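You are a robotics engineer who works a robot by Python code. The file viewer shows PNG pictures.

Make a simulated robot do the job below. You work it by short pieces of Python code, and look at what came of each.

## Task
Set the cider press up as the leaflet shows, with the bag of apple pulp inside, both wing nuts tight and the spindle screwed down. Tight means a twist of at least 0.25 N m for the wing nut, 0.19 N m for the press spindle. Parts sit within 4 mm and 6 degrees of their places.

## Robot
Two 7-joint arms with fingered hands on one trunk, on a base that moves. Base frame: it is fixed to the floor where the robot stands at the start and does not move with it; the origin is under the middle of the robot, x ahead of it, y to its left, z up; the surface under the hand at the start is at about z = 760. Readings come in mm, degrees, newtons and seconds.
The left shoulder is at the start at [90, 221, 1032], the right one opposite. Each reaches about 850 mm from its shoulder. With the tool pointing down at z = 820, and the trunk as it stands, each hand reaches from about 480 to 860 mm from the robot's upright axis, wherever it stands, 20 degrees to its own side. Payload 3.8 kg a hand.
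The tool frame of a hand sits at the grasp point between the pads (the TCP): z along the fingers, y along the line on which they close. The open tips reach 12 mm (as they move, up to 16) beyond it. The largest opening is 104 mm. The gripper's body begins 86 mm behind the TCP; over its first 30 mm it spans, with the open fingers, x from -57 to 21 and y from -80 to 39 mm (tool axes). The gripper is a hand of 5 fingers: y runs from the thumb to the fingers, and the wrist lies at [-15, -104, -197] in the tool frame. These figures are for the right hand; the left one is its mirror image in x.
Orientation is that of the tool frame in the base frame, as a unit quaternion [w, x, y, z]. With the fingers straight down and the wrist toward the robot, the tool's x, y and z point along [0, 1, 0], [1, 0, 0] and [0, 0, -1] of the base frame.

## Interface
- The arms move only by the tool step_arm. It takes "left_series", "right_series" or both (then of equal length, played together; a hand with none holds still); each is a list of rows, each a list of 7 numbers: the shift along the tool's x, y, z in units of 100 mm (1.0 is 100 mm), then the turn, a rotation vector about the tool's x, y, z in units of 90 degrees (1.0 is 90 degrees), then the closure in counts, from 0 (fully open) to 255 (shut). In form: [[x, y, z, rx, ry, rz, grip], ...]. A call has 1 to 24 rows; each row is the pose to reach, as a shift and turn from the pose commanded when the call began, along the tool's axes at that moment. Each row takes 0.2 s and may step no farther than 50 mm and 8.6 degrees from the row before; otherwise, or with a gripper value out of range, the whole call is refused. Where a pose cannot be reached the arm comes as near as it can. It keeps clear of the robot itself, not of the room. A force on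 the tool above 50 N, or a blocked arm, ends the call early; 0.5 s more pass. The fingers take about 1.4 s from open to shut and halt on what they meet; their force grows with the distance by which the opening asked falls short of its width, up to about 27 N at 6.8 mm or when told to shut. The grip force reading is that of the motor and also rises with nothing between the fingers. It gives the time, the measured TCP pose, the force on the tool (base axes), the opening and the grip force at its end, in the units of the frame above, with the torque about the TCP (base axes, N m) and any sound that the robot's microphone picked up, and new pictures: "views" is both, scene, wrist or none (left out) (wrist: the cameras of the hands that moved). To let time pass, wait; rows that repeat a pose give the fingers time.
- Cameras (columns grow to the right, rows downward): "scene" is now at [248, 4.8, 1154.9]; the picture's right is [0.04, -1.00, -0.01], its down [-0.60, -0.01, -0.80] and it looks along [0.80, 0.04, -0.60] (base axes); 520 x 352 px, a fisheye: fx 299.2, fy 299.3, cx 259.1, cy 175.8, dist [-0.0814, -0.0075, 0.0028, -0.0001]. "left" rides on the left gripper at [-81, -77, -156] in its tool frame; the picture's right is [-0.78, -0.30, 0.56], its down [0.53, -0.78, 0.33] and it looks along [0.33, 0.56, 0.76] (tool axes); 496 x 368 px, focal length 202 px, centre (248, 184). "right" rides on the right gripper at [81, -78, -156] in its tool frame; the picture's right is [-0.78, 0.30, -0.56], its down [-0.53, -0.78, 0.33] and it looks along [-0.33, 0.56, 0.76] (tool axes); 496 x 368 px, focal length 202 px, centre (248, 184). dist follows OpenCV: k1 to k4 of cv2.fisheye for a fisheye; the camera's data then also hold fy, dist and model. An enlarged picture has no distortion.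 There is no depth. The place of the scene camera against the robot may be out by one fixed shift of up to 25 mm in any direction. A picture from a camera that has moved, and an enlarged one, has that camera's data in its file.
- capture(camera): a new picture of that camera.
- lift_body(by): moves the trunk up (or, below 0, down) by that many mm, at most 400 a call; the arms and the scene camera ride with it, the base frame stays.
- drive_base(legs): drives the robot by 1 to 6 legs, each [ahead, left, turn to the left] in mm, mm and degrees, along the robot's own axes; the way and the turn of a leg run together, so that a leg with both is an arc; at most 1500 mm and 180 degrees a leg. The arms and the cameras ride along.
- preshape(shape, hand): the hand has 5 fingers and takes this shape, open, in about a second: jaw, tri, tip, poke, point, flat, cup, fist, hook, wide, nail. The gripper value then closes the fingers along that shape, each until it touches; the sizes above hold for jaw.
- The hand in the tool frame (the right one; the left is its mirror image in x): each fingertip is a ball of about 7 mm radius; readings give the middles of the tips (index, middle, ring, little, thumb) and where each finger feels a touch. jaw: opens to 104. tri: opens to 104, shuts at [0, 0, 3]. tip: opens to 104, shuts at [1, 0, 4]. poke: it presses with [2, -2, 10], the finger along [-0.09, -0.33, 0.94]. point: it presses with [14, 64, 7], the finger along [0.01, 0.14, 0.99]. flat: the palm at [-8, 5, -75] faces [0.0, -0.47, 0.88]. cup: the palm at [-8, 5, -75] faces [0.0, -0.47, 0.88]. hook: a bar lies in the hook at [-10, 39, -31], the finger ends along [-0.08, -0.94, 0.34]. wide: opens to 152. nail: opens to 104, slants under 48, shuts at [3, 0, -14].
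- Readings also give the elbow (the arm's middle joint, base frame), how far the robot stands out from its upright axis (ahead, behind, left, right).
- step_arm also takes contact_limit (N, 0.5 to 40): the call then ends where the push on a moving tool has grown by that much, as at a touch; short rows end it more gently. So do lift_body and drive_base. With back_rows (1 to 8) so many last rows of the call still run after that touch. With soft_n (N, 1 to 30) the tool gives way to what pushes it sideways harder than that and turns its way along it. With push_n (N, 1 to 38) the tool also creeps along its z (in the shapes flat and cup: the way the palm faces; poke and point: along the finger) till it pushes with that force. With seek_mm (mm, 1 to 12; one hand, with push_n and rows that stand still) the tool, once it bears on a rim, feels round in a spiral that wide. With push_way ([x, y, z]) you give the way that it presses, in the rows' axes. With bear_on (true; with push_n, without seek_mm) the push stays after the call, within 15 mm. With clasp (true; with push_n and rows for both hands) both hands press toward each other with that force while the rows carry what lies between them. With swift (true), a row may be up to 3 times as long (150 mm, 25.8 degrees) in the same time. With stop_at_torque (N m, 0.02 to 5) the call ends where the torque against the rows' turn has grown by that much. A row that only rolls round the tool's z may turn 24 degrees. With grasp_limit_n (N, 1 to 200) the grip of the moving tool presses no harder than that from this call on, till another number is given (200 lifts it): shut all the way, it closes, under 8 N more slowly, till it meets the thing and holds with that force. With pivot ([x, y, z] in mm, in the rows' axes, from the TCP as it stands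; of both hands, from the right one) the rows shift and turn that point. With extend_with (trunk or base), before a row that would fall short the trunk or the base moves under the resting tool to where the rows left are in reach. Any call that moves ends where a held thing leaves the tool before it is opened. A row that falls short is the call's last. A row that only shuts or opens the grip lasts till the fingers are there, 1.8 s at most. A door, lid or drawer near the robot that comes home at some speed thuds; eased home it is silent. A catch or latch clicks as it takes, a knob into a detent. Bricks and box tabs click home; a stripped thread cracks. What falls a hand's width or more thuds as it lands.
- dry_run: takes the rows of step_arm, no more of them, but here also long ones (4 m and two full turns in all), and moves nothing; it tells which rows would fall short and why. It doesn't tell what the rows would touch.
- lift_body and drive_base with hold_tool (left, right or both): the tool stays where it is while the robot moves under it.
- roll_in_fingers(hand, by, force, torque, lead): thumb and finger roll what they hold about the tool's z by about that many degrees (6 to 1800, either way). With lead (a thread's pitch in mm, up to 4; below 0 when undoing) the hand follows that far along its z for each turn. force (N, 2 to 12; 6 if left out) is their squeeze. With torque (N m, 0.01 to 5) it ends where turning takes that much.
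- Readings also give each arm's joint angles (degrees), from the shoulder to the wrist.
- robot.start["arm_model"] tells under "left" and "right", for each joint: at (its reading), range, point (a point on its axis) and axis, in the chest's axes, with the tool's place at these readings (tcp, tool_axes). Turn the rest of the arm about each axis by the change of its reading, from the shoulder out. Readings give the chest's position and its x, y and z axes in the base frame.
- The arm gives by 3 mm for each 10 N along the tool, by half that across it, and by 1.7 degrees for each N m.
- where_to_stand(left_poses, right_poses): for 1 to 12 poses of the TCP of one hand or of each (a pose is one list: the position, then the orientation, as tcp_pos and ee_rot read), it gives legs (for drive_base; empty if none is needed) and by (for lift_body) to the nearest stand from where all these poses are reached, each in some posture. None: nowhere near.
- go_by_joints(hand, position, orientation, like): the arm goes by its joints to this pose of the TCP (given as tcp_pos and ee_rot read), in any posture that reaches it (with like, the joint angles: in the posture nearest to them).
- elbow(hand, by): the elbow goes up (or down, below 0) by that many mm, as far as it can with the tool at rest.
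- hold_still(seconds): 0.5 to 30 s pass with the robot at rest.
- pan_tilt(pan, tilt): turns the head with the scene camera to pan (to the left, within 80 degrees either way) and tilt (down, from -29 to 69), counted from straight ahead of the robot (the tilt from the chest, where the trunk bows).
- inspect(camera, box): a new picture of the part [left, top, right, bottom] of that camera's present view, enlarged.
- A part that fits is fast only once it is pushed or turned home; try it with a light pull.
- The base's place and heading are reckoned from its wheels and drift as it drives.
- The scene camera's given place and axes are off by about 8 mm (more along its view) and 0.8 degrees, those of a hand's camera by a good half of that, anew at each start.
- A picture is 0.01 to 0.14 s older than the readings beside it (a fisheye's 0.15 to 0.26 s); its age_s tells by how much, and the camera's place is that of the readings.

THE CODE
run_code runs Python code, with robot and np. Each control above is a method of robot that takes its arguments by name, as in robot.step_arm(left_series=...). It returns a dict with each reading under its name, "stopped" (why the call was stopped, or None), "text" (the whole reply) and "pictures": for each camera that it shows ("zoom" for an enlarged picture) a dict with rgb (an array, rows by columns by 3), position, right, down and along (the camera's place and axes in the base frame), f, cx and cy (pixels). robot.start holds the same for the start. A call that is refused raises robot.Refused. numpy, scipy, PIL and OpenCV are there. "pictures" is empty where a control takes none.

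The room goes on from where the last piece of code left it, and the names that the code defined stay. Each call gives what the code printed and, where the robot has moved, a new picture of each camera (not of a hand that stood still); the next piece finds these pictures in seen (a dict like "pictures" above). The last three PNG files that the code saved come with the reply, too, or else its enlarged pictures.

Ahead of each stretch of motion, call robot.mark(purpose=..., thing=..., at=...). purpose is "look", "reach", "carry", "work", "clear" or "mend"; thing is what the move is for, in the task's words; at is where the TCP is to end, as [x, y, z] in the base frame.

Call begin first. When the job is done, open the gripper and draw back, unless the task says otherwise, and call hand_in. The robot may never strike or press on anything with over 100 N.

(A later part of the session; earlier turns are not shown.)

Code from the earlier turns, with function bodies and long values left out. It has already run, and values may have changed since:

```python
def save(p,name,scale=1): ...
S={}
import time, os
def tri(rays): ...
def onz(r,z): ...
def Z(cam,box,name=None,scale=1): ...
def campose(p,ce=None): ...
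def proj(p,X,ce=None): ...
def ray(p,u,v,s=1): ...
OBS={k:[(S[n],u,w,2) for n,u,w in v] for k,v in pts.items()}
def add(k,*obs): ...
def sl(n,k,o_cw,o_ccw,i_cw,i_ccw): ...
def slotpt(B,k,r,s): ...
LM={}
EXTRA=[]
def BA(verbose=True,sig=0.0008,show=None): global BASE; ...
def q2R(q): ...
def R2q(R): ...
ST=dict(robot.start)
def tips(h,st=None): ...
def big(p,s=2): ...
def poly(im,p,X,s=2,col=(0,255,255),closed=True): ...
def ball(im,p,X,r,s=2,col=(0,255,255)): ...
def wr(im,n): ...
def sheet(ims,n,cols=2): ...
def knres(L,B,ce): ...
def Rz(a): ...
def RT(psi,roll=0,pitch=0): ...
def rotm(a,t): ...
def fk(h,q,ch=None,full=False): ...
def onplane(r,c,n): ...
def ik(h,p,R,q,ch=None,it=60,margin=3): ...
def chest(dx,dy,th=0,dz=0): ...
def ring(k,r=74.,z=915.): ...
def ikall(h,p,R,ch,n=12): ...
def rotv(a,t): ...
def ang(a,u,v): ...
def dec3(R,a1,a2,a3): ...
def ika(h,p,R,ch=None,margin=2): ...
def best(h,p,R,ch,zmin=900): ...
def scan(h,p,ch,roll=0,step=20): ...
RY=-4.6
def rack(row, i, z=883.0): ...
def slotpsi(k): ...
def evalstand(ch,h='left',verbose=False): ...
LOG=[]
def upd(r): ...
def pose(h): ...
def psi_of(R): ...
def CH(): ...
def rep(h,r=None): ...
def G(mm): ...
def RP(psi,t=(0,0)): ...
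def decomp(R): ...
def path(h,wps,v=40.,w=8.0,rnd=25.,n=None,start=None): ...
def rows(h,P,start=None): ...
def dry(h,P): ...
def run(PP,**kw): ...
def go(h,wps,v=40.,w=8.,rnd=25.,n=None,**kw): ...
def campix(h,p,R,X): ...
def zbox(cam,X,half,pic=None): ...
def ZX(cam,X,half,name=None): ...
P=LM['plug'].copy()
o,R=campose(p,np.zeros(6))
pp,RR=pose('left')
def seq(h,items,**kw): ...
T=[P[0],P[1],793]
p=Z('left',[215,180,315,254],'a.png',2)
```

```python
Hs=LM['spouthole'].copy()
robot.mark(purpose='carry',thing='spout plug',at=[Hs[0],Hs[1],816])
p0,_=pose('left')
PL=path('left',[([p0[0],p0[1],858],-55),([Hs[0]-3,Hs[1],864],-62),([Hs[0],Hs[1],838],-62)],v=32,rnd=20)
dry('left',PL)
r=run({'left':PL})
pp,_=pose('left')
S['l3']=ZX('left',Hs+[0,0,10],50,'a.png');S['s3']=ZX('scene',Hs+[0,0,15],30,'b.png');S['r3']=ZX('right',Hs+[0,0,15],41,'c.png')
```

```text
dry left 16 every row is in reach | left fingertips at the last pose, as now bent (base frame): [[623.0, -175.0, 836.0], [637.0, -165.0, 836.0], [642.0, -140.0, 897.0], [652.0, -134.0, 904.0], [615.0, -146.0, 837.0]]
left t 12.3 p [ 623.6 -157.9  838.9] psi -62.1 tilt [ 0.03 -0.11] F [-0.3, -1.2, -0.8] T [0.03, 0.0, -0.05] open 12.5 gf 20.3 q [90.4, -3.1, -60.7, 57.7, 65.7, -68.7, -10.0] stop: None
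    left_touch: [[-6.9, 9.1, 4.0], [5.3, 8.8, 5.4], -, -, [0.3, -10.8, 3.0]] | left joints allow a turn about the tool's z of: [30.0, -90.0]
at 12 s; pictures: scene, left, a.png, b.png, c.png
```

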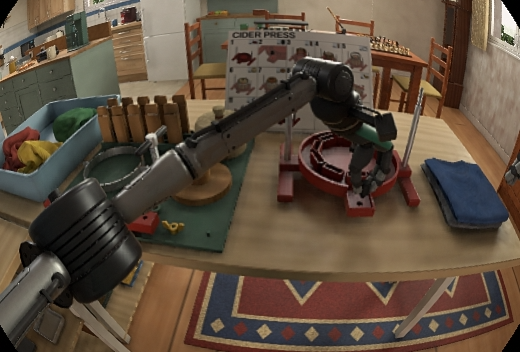

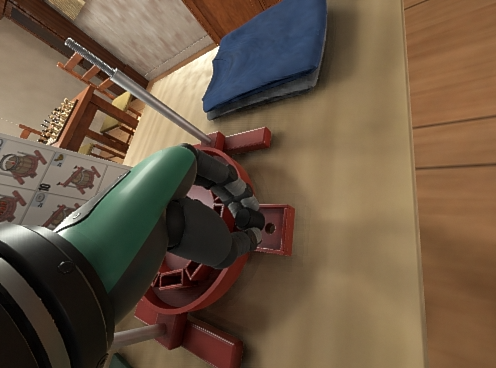

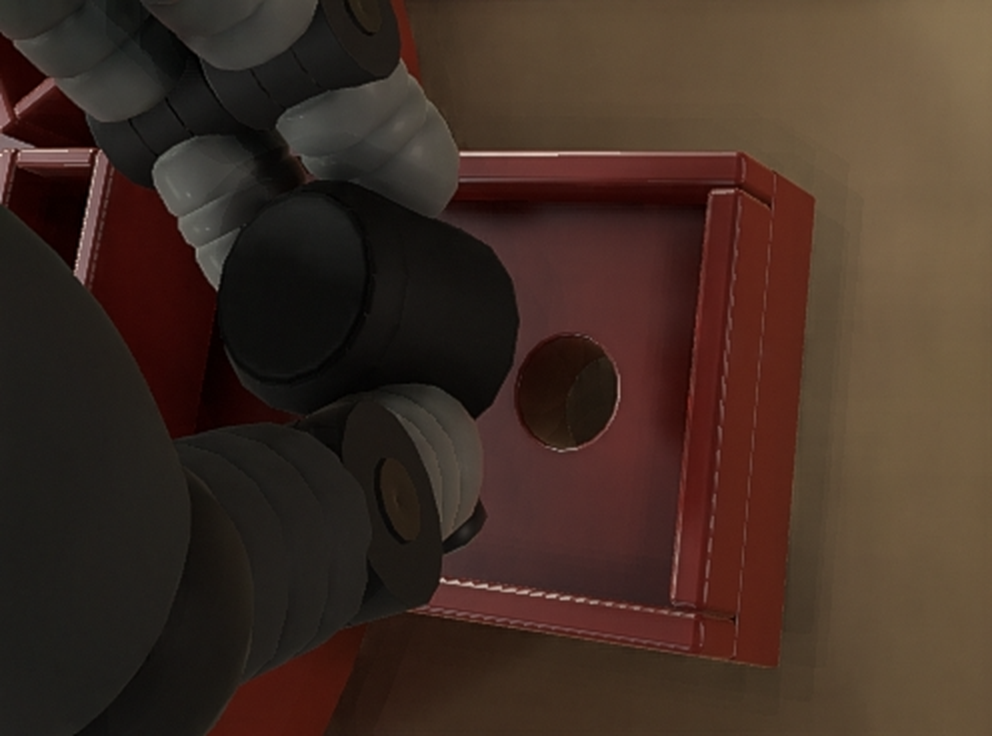

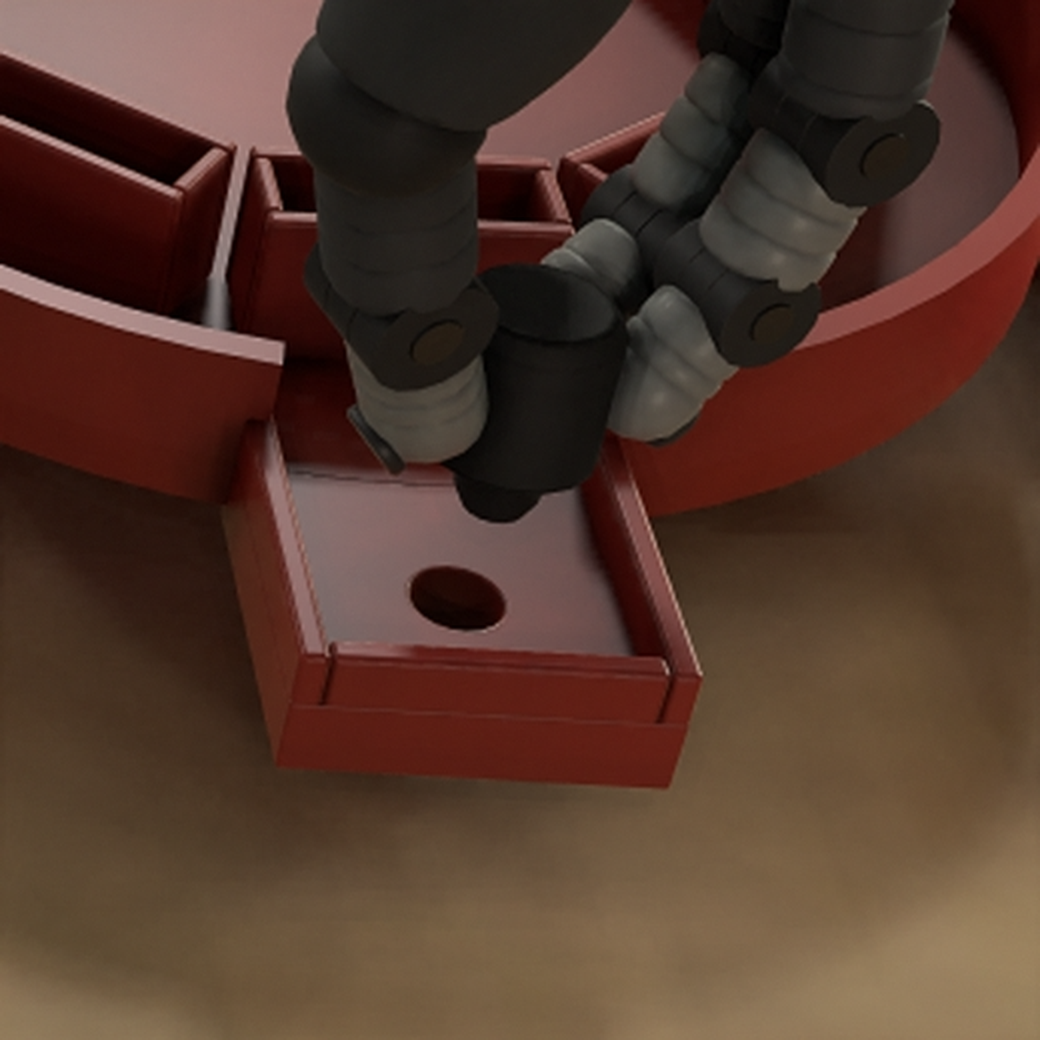

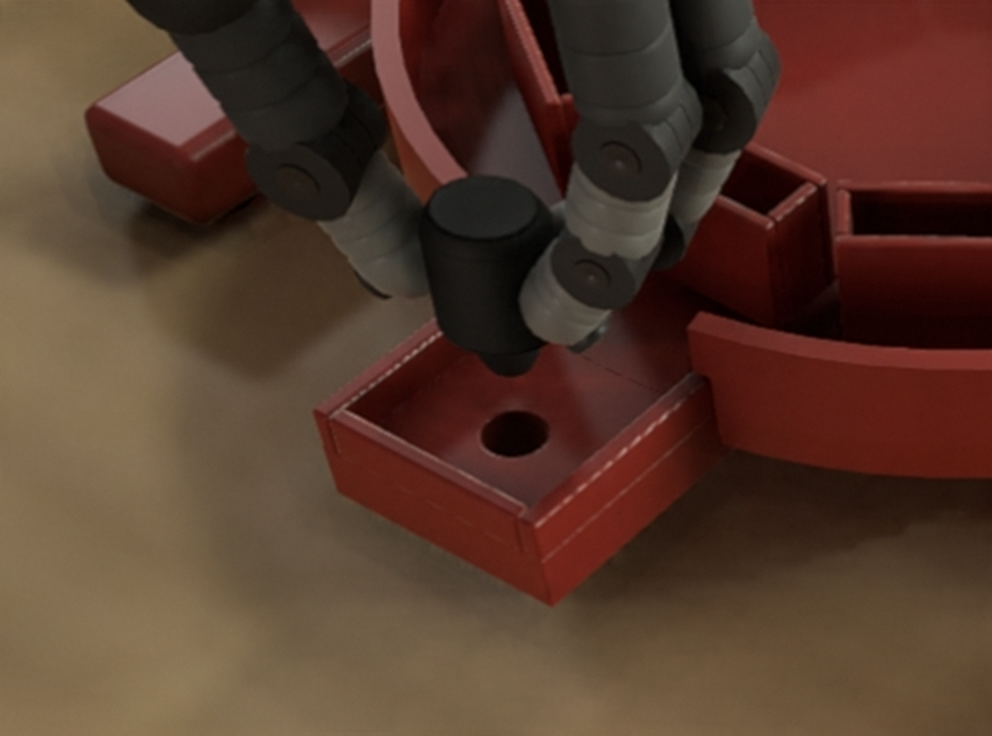

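```python
def T3(*obs):
    X,e=tri([ray(S[n] if isinstance(n,str) else n,u,v,2) for n,u,v in obs]);print(X,np.array(e));return X
top=T3(('l3',297,283),('s3',546,302),('r3',485,207));tip=T3(('s3',499,503),('r3',510,363));hole=T3(('l3',568,392),('s3',458,598),('r3',515,433))
add('spouthole',('l3',568,392),('s3',458,598),('r3',515,433))
S['l3b']=Z('left',[50,25,230,160],'a.png',2);S['l3c']=Z('left',[100,250,260,368],'b.png',2)
```

```text
[ 625.29 -160.17  846.26] [1.55 0.29 1.32]
[ 623.69 -160.36  815.24] [0.48 0.48]
[ 621.99 -158.26  798.91] [1.41 0.44 1.08]
at 12 s; pictures: a.png, b.png
```

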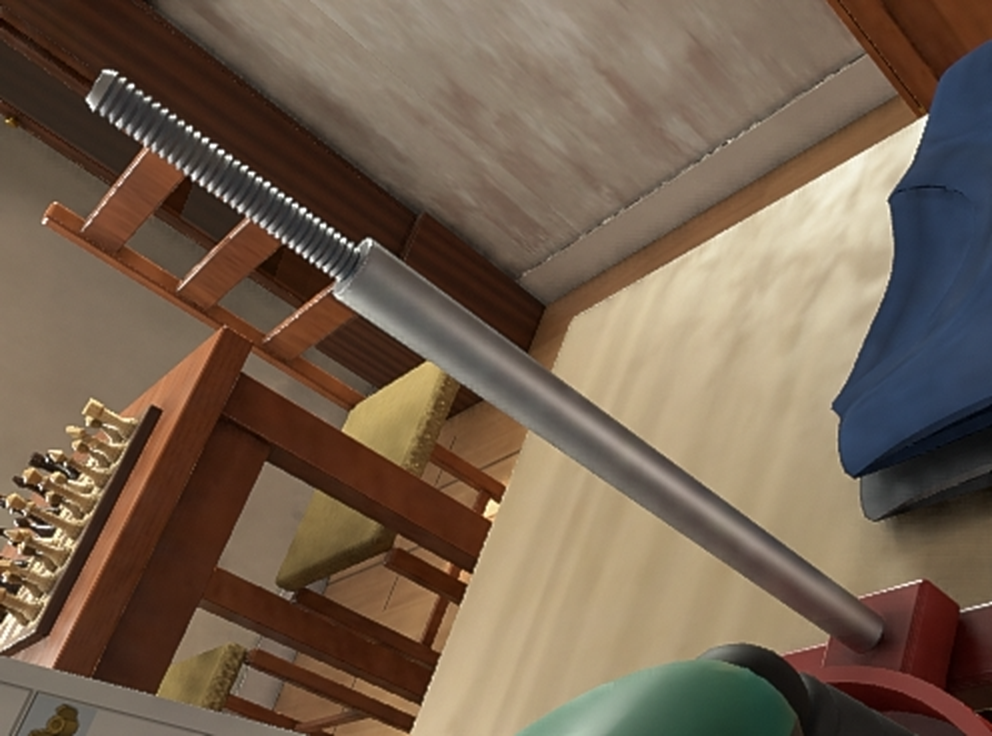

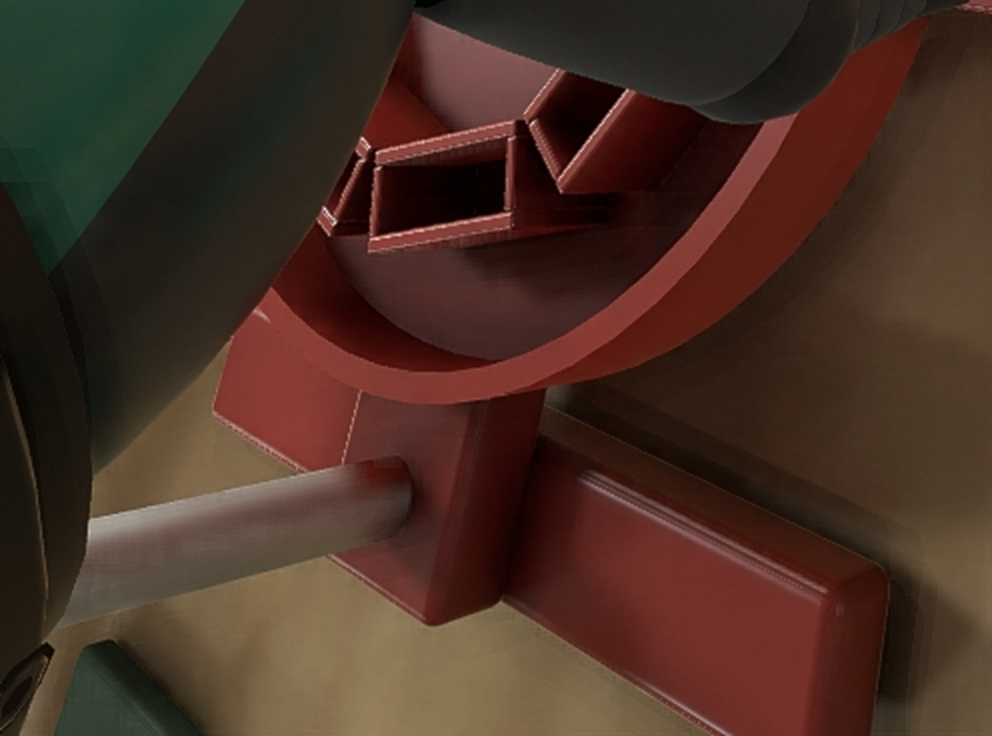

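```python
add('postRsh',('l3b',353,268));add('postRtop',('l3b',98,88),('base',968,112));add('plug',('l2',236,399));add('beamholeR',('l2',743,485))
sl('l3c',3,(369,252),(512,227),(374,151),(514,120));sl('l3c',4,(560,192),None,(526,120),None)
add('plugtop3',('l3',297,283),('s3',546,302),('r3',485,207))
BA(show=['plug','spouthole','postRsh','postLsh','postRtop','postLtop','plugtop3','F1tR'])
top=T3(('l3',297,283),('s3',546,302),('r3',485,207));tip=T3(('s3',499,503),('r3',510,363));hole=T3(('l3',568,392),('s3',458,598),('r3',515,433));hole2=T3(('s3',458,598),('r3',515,433));top2=T3(('s3',546,302),('r3',485,207))
```

```text
scene [  3.59  14.75 -10.76] [ 0.17 -0.69 -0.31]
left [ 2.2   0.84 -1.24] [-0.06 -0.14 -0.64]
right [8.57 5.68 6.75] [ 0.35  0.   -0.2 ]
BASE [ 756.89 -164.69  822.  ] -2.340083597170793 [67.47 84.76 20.89] sd [0.23 0.26 0.23] rms 1.0037726545778851
plug [619.07 223.88 801.64] [0.37 0.22 0.46] [1.13 1.89 1.74 1.4  1.68 0.91]
spouthole [ 621.6  -158.67  797.81] [0.33 0.25 0.38] [1.14 0.8  1.19 2.32 0.51 1.58]
postLtop [761.57 -29.39 988.95] [0.77 0.34 0.53] [0.47 0.52]
postLsh [761.53 -29.57 946.93] [0.73 0.34 0.42] [0.36 1.  ]
F1tR [853.07 228.8  892.87] [1.32 0.52 0.87] [0.76 1.17 0.7 ]
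postRsh [ 750.02 -299.62  946.96] [0.5  0.36 0.34] [0.47 1.85 0.52]
postRtop [ 746.8  -297.2   988.95] [1.65 1.17 0.37] [0.38 0.85]
plugtop3 [ 624.47 -160.47  845.14] [0.44 0.26 0.49] [0.86 0.98 3.08]
[ 624.96 -160.71  845.27] [0.64 0.43 0.94]
[ 622.7  -160.76  814.14] [0.64 0.64]
[ 621.65 -158.67  797.74] [0.49 0.19 0.66]
[ 622.06 -158.62  797.65] [0.39 0.39]
[ 625.22 -160.9   845.44] [0.65 0.65]
at 12 s; pictures: none, as the robot has not moved
```

```python
a=T3(('l3',742,154),('s3',702,678),('r3',532,530));b=T3(('l3',698,651),('s3',305,657),('r3',315,413))
print(onz(ray(S['l3'],709,189,2),a[2]),onz(ray(S['l3'],672,601,2),a[2]),tips('left'))
def circ(c,r,n=(0,0,1.)):
    n=np.array(n,float);n/=np.linalg.norm(n);a=np.cross(n,[0,1.,0]);a/=np.linalg.norm(a);b=np.cross(n,a);t=np.linspace(0,2*np.pi,48)[:,None];return np.array(c)+r*(a*np.cos(t)+b*np.sin(t))
ims=[]
for n in('l3','s3','r3'):
    im=big(S[n])
    for dz,rr in[(0,8.5),(-3,10),(-24,10),(-32,3.5)]: poly(im,S[n],circ(top+[0,0,dz],rr))
    poly(im,S[n],circ(hole,5.5));ims.append(im[100:700,150:750])
sheet(ims,'a.png',3)
```

```text
[ 598.89 -182.3   805.39] [0.18 0.08 0.2 ]
[ 601.26 -133.19  805.18] [0.39 0.02 0.4 ]
[ 602.19 -178.72  805.39] [ 603.77 -137.47  805.39] [[ 622.   -174.36  835.01]
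 [ 635.08 -165.29  834.98]
 [ 644.4  -142.41  905.05]
 [ 653.7  -136.24  909.23]
 [ 616.45 -144.6   835.91]]
at 12 s; pictures: a.png
```

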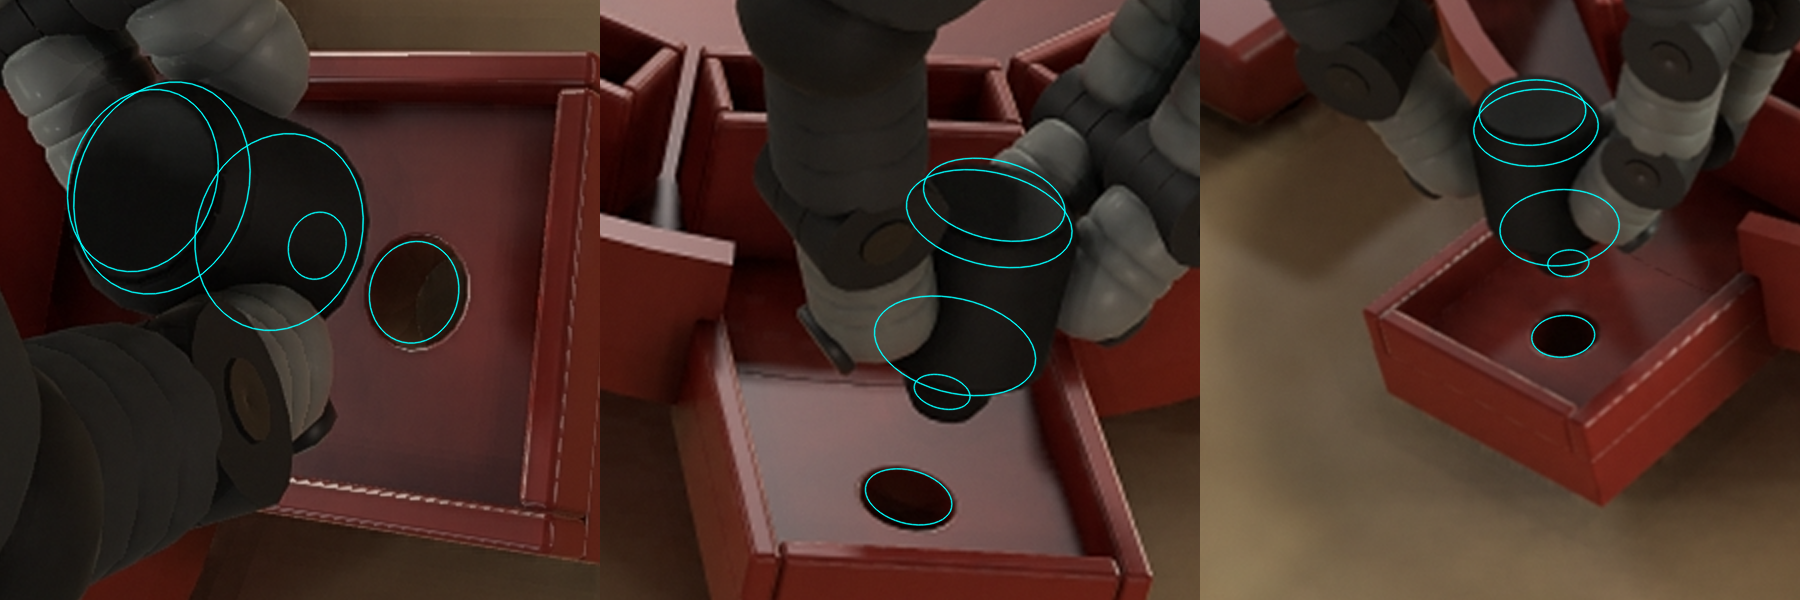

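```python
p0,_=pose('left');T=p0+[-2.4,2.1,0]
robot.mark(purpose='work',thing='spout plug',at=[T[0],T[1],815])
r=seq('left',[([T[0],T[1],z],-62,None,255) for z in(834,829,825,822,819,816,813,811)],contact_limit=12)
S['s4']=ZX('scene',Hs+[0,0,10],30,'a.png');S['r4']=ZX('right',Hs+[0,0,10],41,'b.png')
```

```text
left t 14.3 p [ 621.  -156.6  816.3] psi -62.2 tilt [-0.78  0.28] F [2.2, -0.3, 10.4] T [-0.18, -0.27, -0.01] open 12.5 gf 19.7 q [89.2, -0.8, -64.8, 60.0, 67.4, -64.6, -9.0] stop: None
    left_touch: [[-6.7, 9.3, 2.9], [3.6, 9.1, 6.9], -, -, [-0.4, -10.5, 2.5]] | left joints allow a turn about the tool's z of: [30.0, -90.0]
at 14 s; pictures: scene, left, a.png, b.png
```

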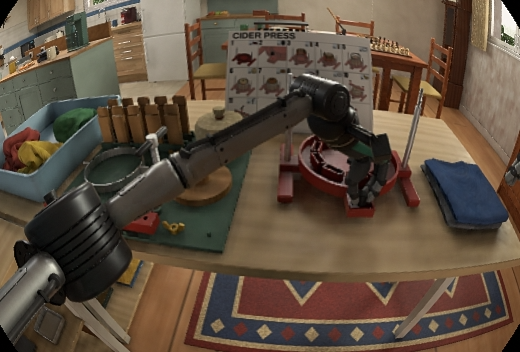

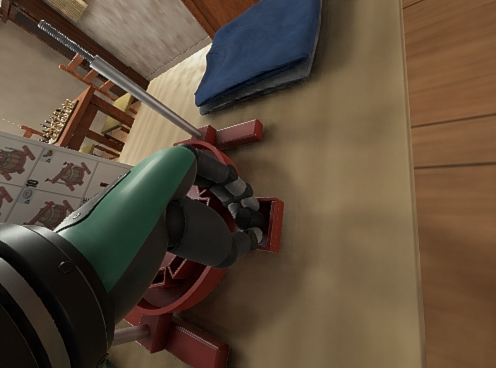

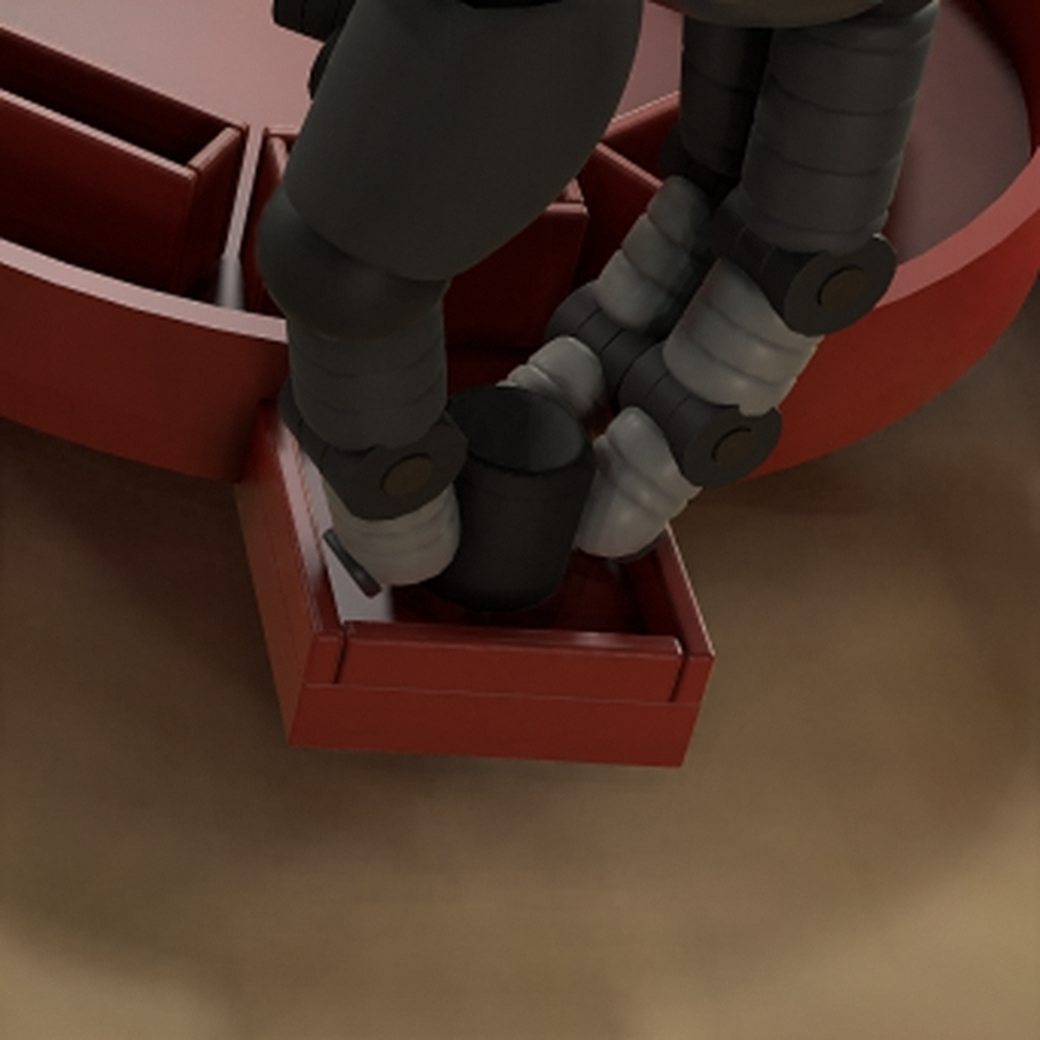

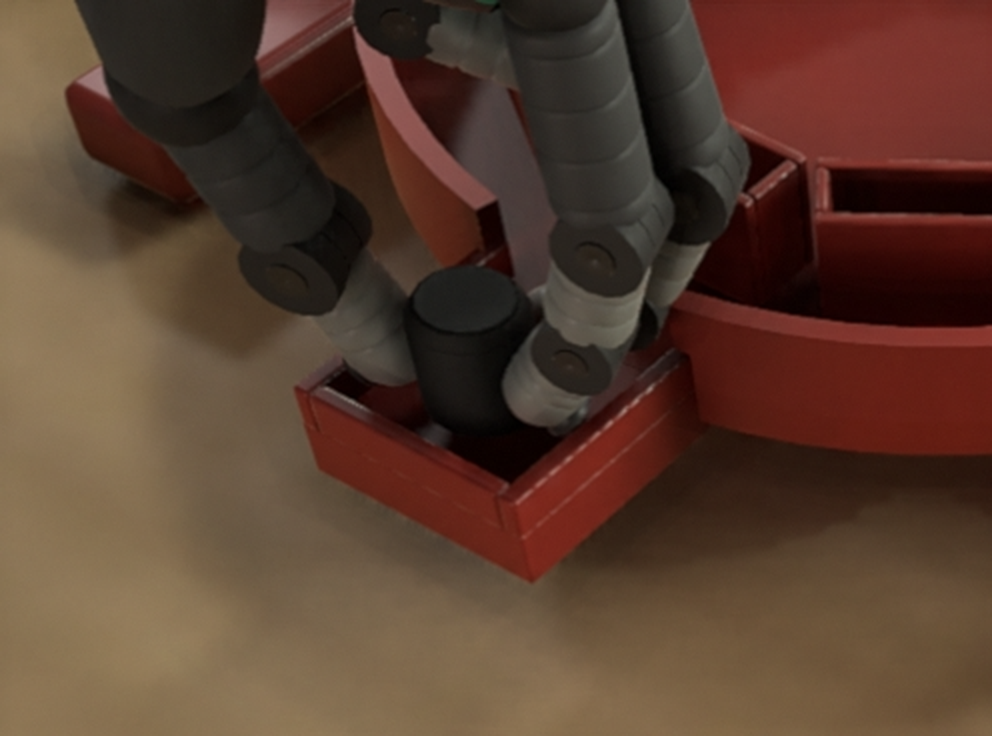

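```python
S['l4']=ZX('left',Hs+[0,0,10],50,'a.png')
t4=T3(('s4',518,429),('r4',464,298));print(tips('left'))
print('rim',T3(('s3',283,343),('r4',497,200)), onz(ray(S['r3'],700,314,2),816), T3(('r3',699,314),('sb2',639,645)))
```

```text
[ 619.12 -158.63  826.74] [0.38 0.38]
[[ 619.42 -173.09  812.54]
 [ 632.98 -163.23  812.89]
 [ 641.   -140.54  882.56]
 [ 650.26 -134.35  886.8 ]
 [ 613.26 -142.74  813.78]]
[ 651.14 -138.04  817.42] [0.56 0.56]
[ 650.66 -181.06  816.46] [0.22 0.22]
rim [ 651.14 -138.04  817.42] [ 650.88 -181.    816.  ] [ 650.66 -181.06  816.46]
at 14 s; pictures: a.png
```

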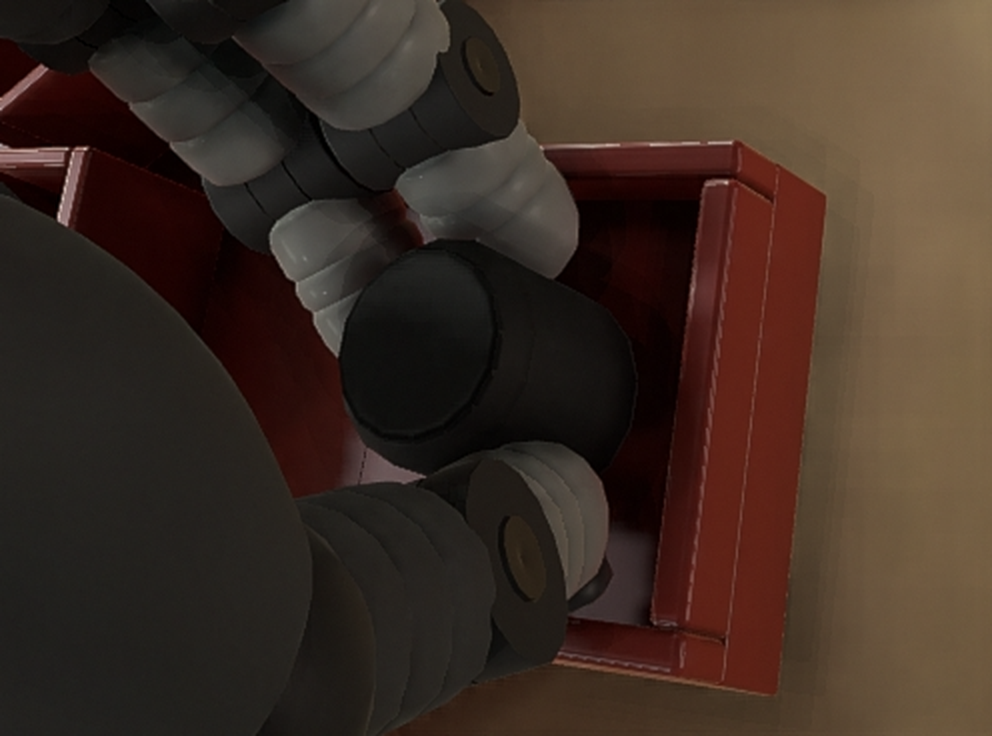

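```python
t4=T3(('s4',518,429),('r4',464,298),('l4',419,342));pp,RR=pose('left');print('tool',RR.T@(t4-pp), 'before',RP(-62.1).T@(top-[623.6,-157.9,838.9]))
S['r4b']=ZX('right',[640,-175,820],20,'b.png');S['s4b']=ZX('scene',[640,-175,820],15,'c.png')
ims=[]
for n in('l4','s4','r4'):
    im=big(S[n])
    for dz,rr in[(24.5,8.5),(0.3,10)]: poly(im,S[n],circ(hole+[0,0,dz],rr))
    ims.append(im[130:730,150:750])
sheet(ims,'a.png',3)
```

```text
[ 619.81 -157.9   826.24] [1.1  0.16 1.07]
tool [-1.61  0.73 -9.93] before [-0.12  3.12 -6.37]
at 14 s; pictures: b.png, c.png, a.png
```

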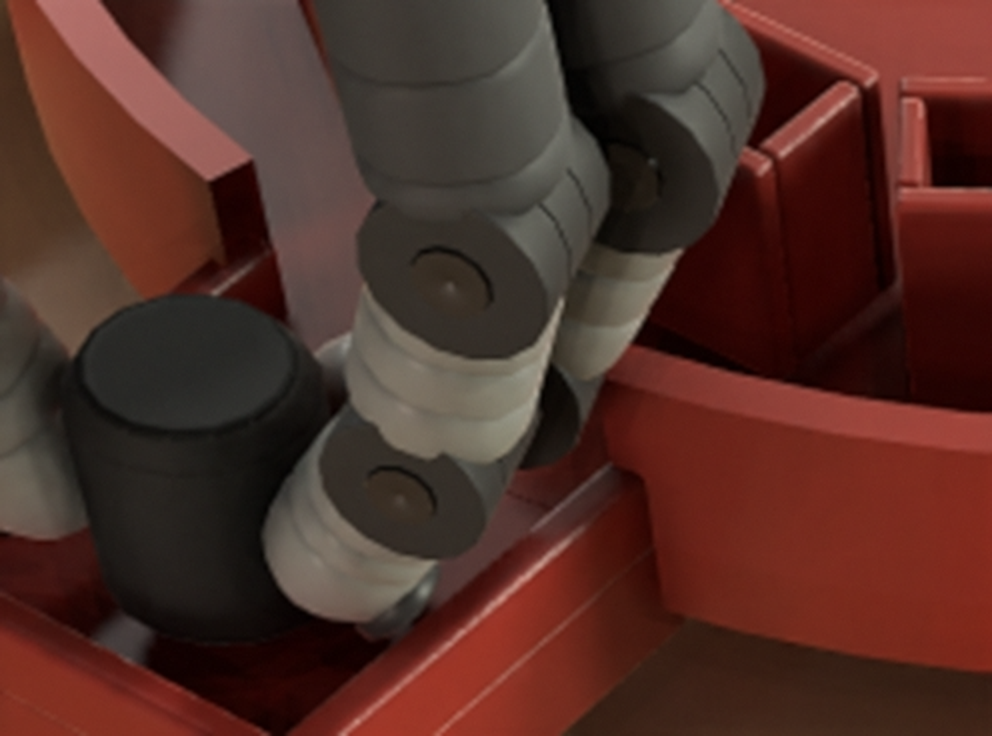

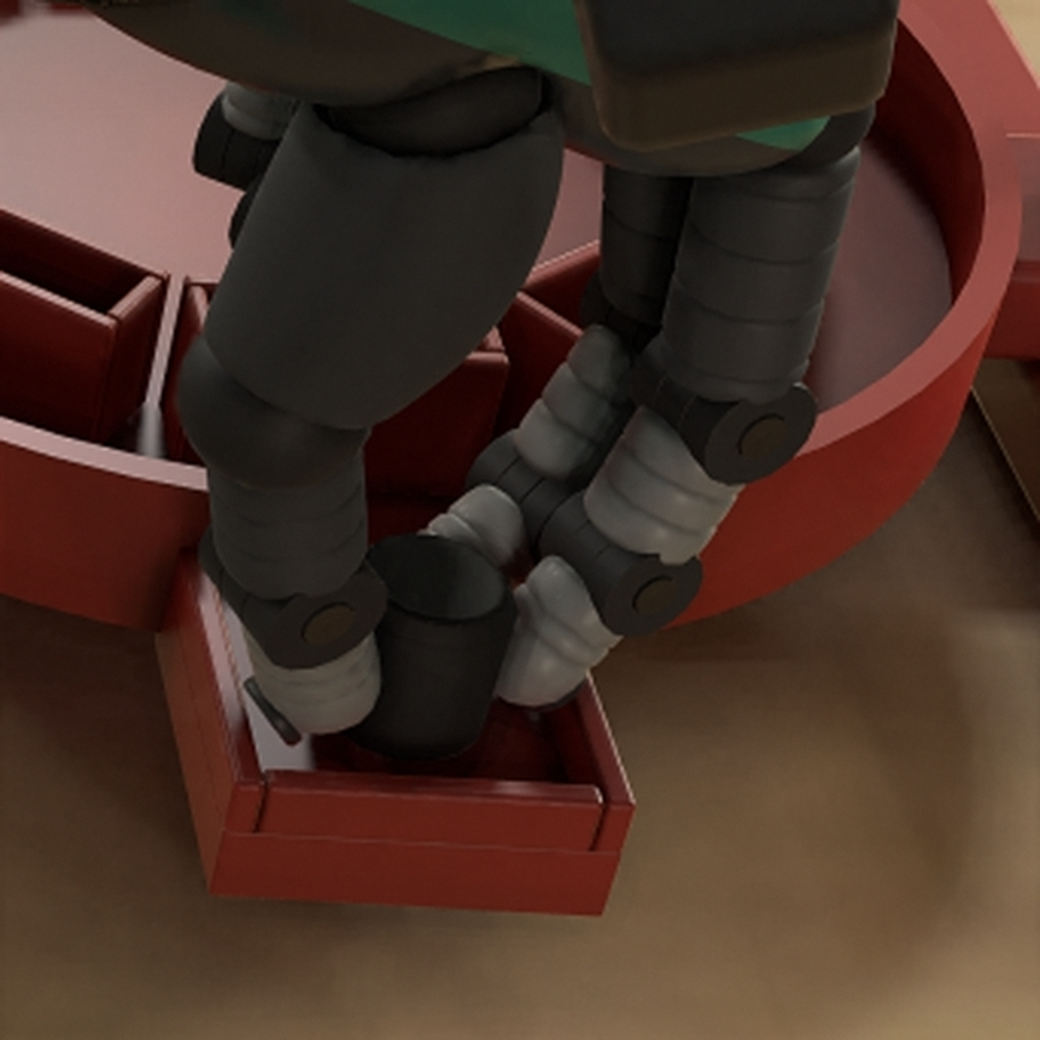

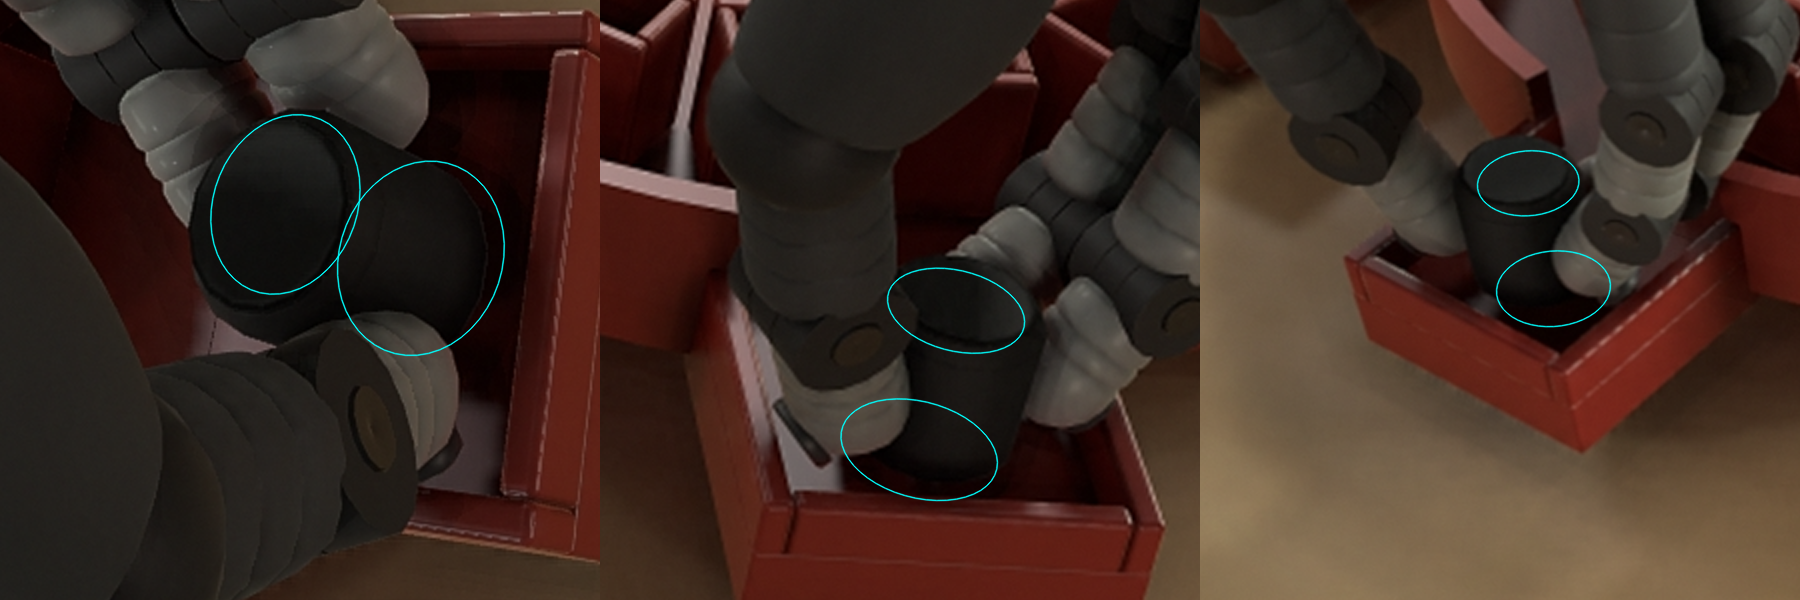

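```python
p0,_=pose('left');T=p0+[1.2,-0.6,0]
r=seq('left',[(T+[0,0,dz],ps,None,255) for dz,ps in[(2,-67),(2,-73),(1.5,-79),(1,-84),(0,-86),(-1.5,-86),(-3,-86),(-4.5,-86),(-6,-86)]],contact_limit=12)
S['s5']=ZX('scene',Hs+[0,0,10],30,'a.png');S['r5']=ZX('right',Hs+[0,0,10],30,'b.png');S['l5']=ZX('left',Hs+[0,0,10],50,'c.png')
```

```text
left t 17.0 p [ 620.9 -157.9  814.3] psi -85.5 tilt [ 0.13 -0.45] F [0.8, -0.8, 3.2] T [-0.07, -0.01, 0.0] open 12.5 gf 19.8 q [100.5, -7.3, -79.8, 37.6, 103.8, -65.2, -46.6] stop: stopped in row 9 (left hand): the force on the tool changed by as much as was asked; the commanded pose now lies on the row's line, as far along as the tool got
    left_touch: [[-7.4, 13.6, 4.0], [4.4, 8.4, 7.7], -, -, [-1.1, -13.3, 4.0]] | left joints allow a turn about the tool's z of: [0.0, -110.0] | heard: snap | stopped in row 9 (left hand): the force on the tool changed by as much as was asked; the commanded pose now lies on the row's line, as far along as the tool got
at 17 s; pictures: scene, left, a.png, b.png, c.png
```

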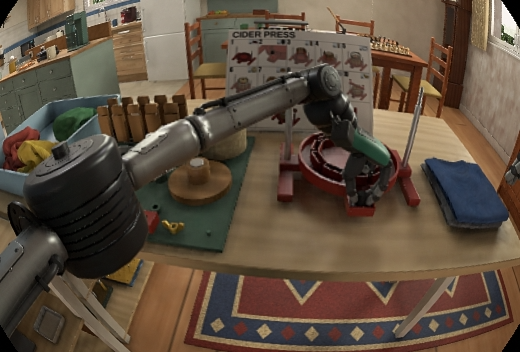

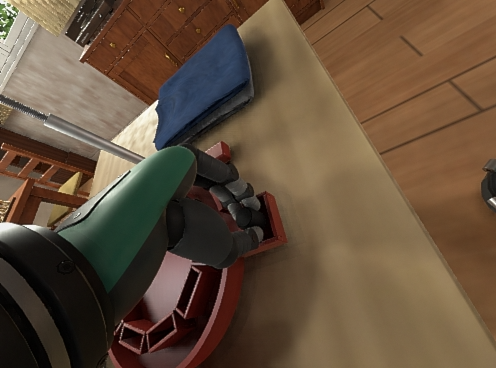

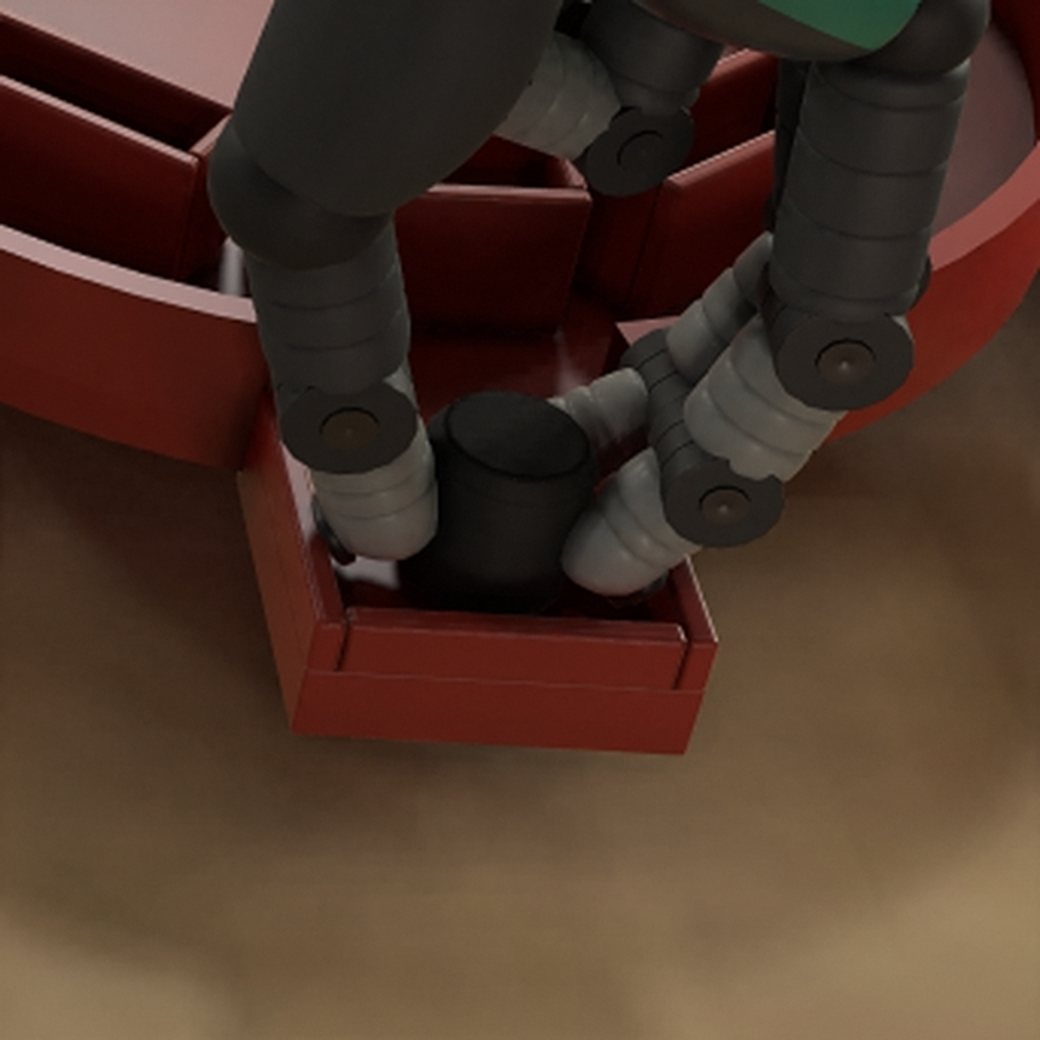

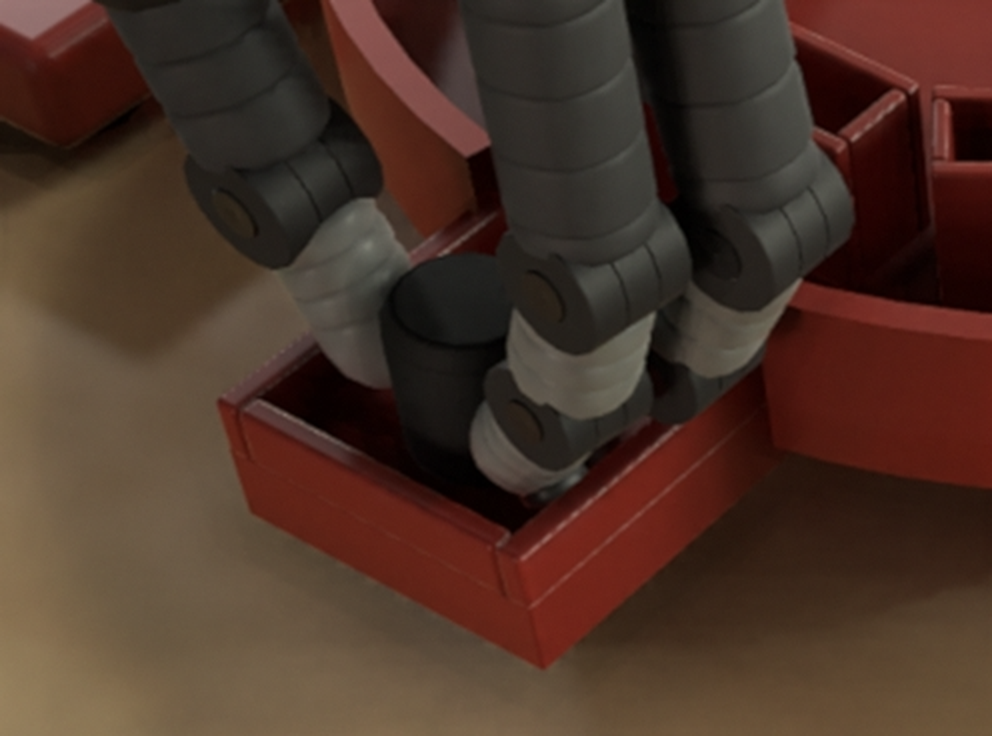

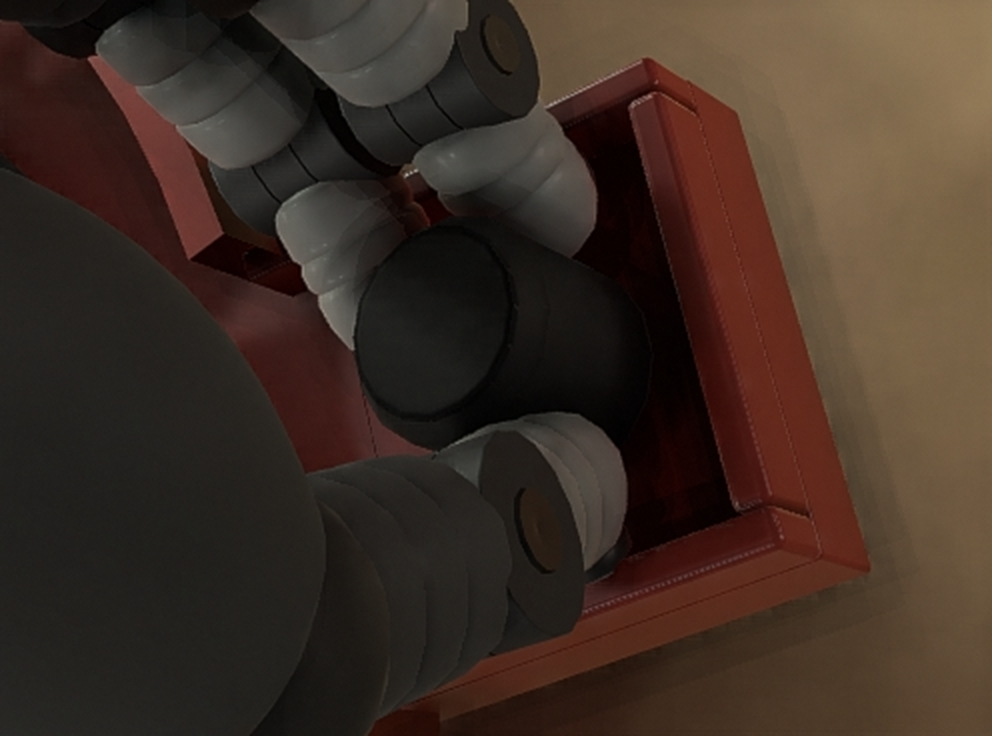

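```python
t5=T3(('s5',518,435),('l5',436,320),('r5',462,299))
print(ST['chest position'],ST['chest axes'],ST['trunk travel left (down, up)'],ST['left_elbow'],ST['stands out'])
for z in(900,1000,1100,1200,1300,1400,1500,1600,1700):
    r=robot.where_to_stand(left_poses=[[650,221,z]+R2q(RT(0))]);print(z,r['text'].replace('\n',' '))
```

```text
[ 620.19 -159.06  823.22] [0.67 0.58 0.26]
[51.6, -0.2, 1041.5] [[0.9592, 0.0, -0.2826], [0.0001, 1.0, 0.0002], [0.2826, -0.0002, 0.9592]] [-125.0, 331.0] [372.3, 153.5, 1008.3] [687.0, 316.0, 290.0, 576.0]
900 legs: [] by: 0.0
1000 legs: [] by: 0.0
1100 legs: [[75.0, 0.0, 0.0]] by: 0.0
1200 legs: [[75.0, 0.0, 0.0]] by: 100.0
1300 legs: [[150.0, 0.0, 0.0]] by: 100.0
1400 legs: [[150.0, 0.0, 0.0]] by: 300.0
1500 legs: [[225.0, 0.0, 0.0]] by: 300.0
1600 legs: [[300.0, 0.0, 0.0]] by: 300.0
1700 legs: [[300.0, 0.0, 0.0], [0.0, 0.0, -15.0]] by: 300.0
at 17 s; pictures: scene
```

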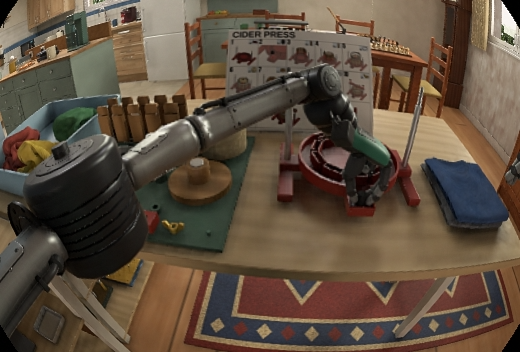

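```python
def qwrap(d): return np.abs(d).max(-1)
def dp(h,poses,ch,zmin=930,q0=None,step=22,ret=False):
    prev=None;hist=[]
    for i,(p,R) in enumerate(poses):
        q,el,mg=ika(h,np.array(p,float),R,ch,0);ok=el[:,2]>zmin;q,el,mg=q[ok],el[ok],mg[ok]
        if len(q)==0: return (-1,i) if not ret else None
        if prev is None:
            val=mg.copy();bp=None
            if q0 is not None: val=np.where(qwrap(q-np.array(q0))<step,np.maximum(val,0)+50,-1)
        else:
            D=qwrap(q[:,None]-prev[0][None]);V=np.where(D<step,prev[1][None]-D*1e-3,-1);bp=V.argmax(1);val=np.minimum(V.max(1),mg)
        if val.max()<0: return (-1,i) if not ret else None
        prev=(q,val);hist.append((q,el,bp))
    if ret:
        j=prev[1].argmax();out=[]
        for q,el,bp in hist[::-1]:
            out.append(np.r_[q[j],el[j]]);j=bp[j] if bp is not None else 0
        return np.array(out[::-1])
    return prev[1].max(),None
def lin(wps,v=50,w=10):
    out=[(np.array(wps[0][0],float),RT(wps[0][1]))]
    for (a,pa),(b,pb) in zip(wps[:-1],wps[1:]):
        a=np.array(a,float);b=np.array(b,float);n=int(np.ceil(max(np.linalg.norm(b-a)/v,abs(pb-pa)/w,1)))
        out+=[(a+(b-a)*t,RT(pa+(pb-pa)*t)) for t in np.linspace(0,1,n+1)[1:]]
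    return out
def stavepath(row,i,k,ps0,ps1):
    a=rack(row,i);b=ring(k)
    return lin([(a,ps0),(a+[0,0,140],ps0),(b+[0,0,130],ps1),(b,ps1)])
t=time.time()
for st in [(310,-90,0,150),(350,-120,-5,150),(340,-170,-5,200)]:
    ch=chest(*st);print(st)
    for i,k in enumerate([8,9,0,1,2]):
        o=[]
        for ps0 in(RY,RY+180,RY-180):
            base=slotpsi(k)+(ps0-RY)
            for m in(-2,-1,0,1):
                ps1=base+360*m
                if abs(ps1-ps0)<260:
                    v,_=dp('left',stavepath(0,i,k,ps0,ps1),ch)
                    o.append('%d>%d:%s'%(ps0,ps1,'%d'%v if v>0 else '.'))
        print('  F%d k%d'%(i+1,k),'  '.join(o))
print(time.time()-t)
```

```text
(310, -90, 0, 150)
  F1 k8 -4>-254:.  -4>105:.  175>-74:1  175>285:3  -184>-434:1  -184>-74:3
  F2 k9 -4>-218:.  -4>141:.  175>-38:2  175>321:.  -184>-398:2  -184>-38:.
  F3 k0 -4>-182:.  -4>177:.  175>-2:0  175>357:.  -184>-362:0  -184>-2:.
  F4 k1 -4>-146:22  -4>213:.  175>33:.  175>393:.  -184>-326:.  -184>33:.
  F5 k2 -4>-110:33  -4>249:.  175>69:.  175>429:.  -184>-290:.  -184>69:.
(350, -120, -5, 150)
  F1 k8 -4>-254:.  -4>105:4  175>-74:2  175>285:2  -184>-434:2  -184>-74:2
  F2 k9 -4>-218:6  -4>141:5  175>-38:.  175>321:.  -184>-398:.  -184>-38:.
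  F3 k0 -4>-182:13  -4>177:.  175>-2:.  175>357:.  -184>-362:.  -184>-2:.
  F4 k1 -4>-146:27  -4>213:.  175>33:.  175>393:.  -184>-326:.  -184>33:.
  F5 k2 -4>-110:22  -4>249:.  175>69:.  175>429:.  -184>-290:.  -184>69:.
(340, -170, -5, 200)
  F1 k8 -4>-254:8  -4>105:5  175>-74:4  175>285:4  -184>-434:4  -184>-74:4
  F2 k9 -4>-218:12  -4>141:.  175>-38:3  175>321:.  -184>-398:3  -184>-38:.
  F3 k0 -4>-182:19  -4>177:.  175>-2:2  175>357:.  -184>-362:2  -184>-2:.
  F4 k1 -4>-146:30  -4>213:.  175>33:.  175>393:.  -184>-326:.  -184>33:.
  F5 k2 -4>-110:25  -4>249:.  175>69:.  175>429:.  -184>-290:.  -184>69:.
10.091736555099487
at 17 s; pictures: none, as the robot has not moved
```

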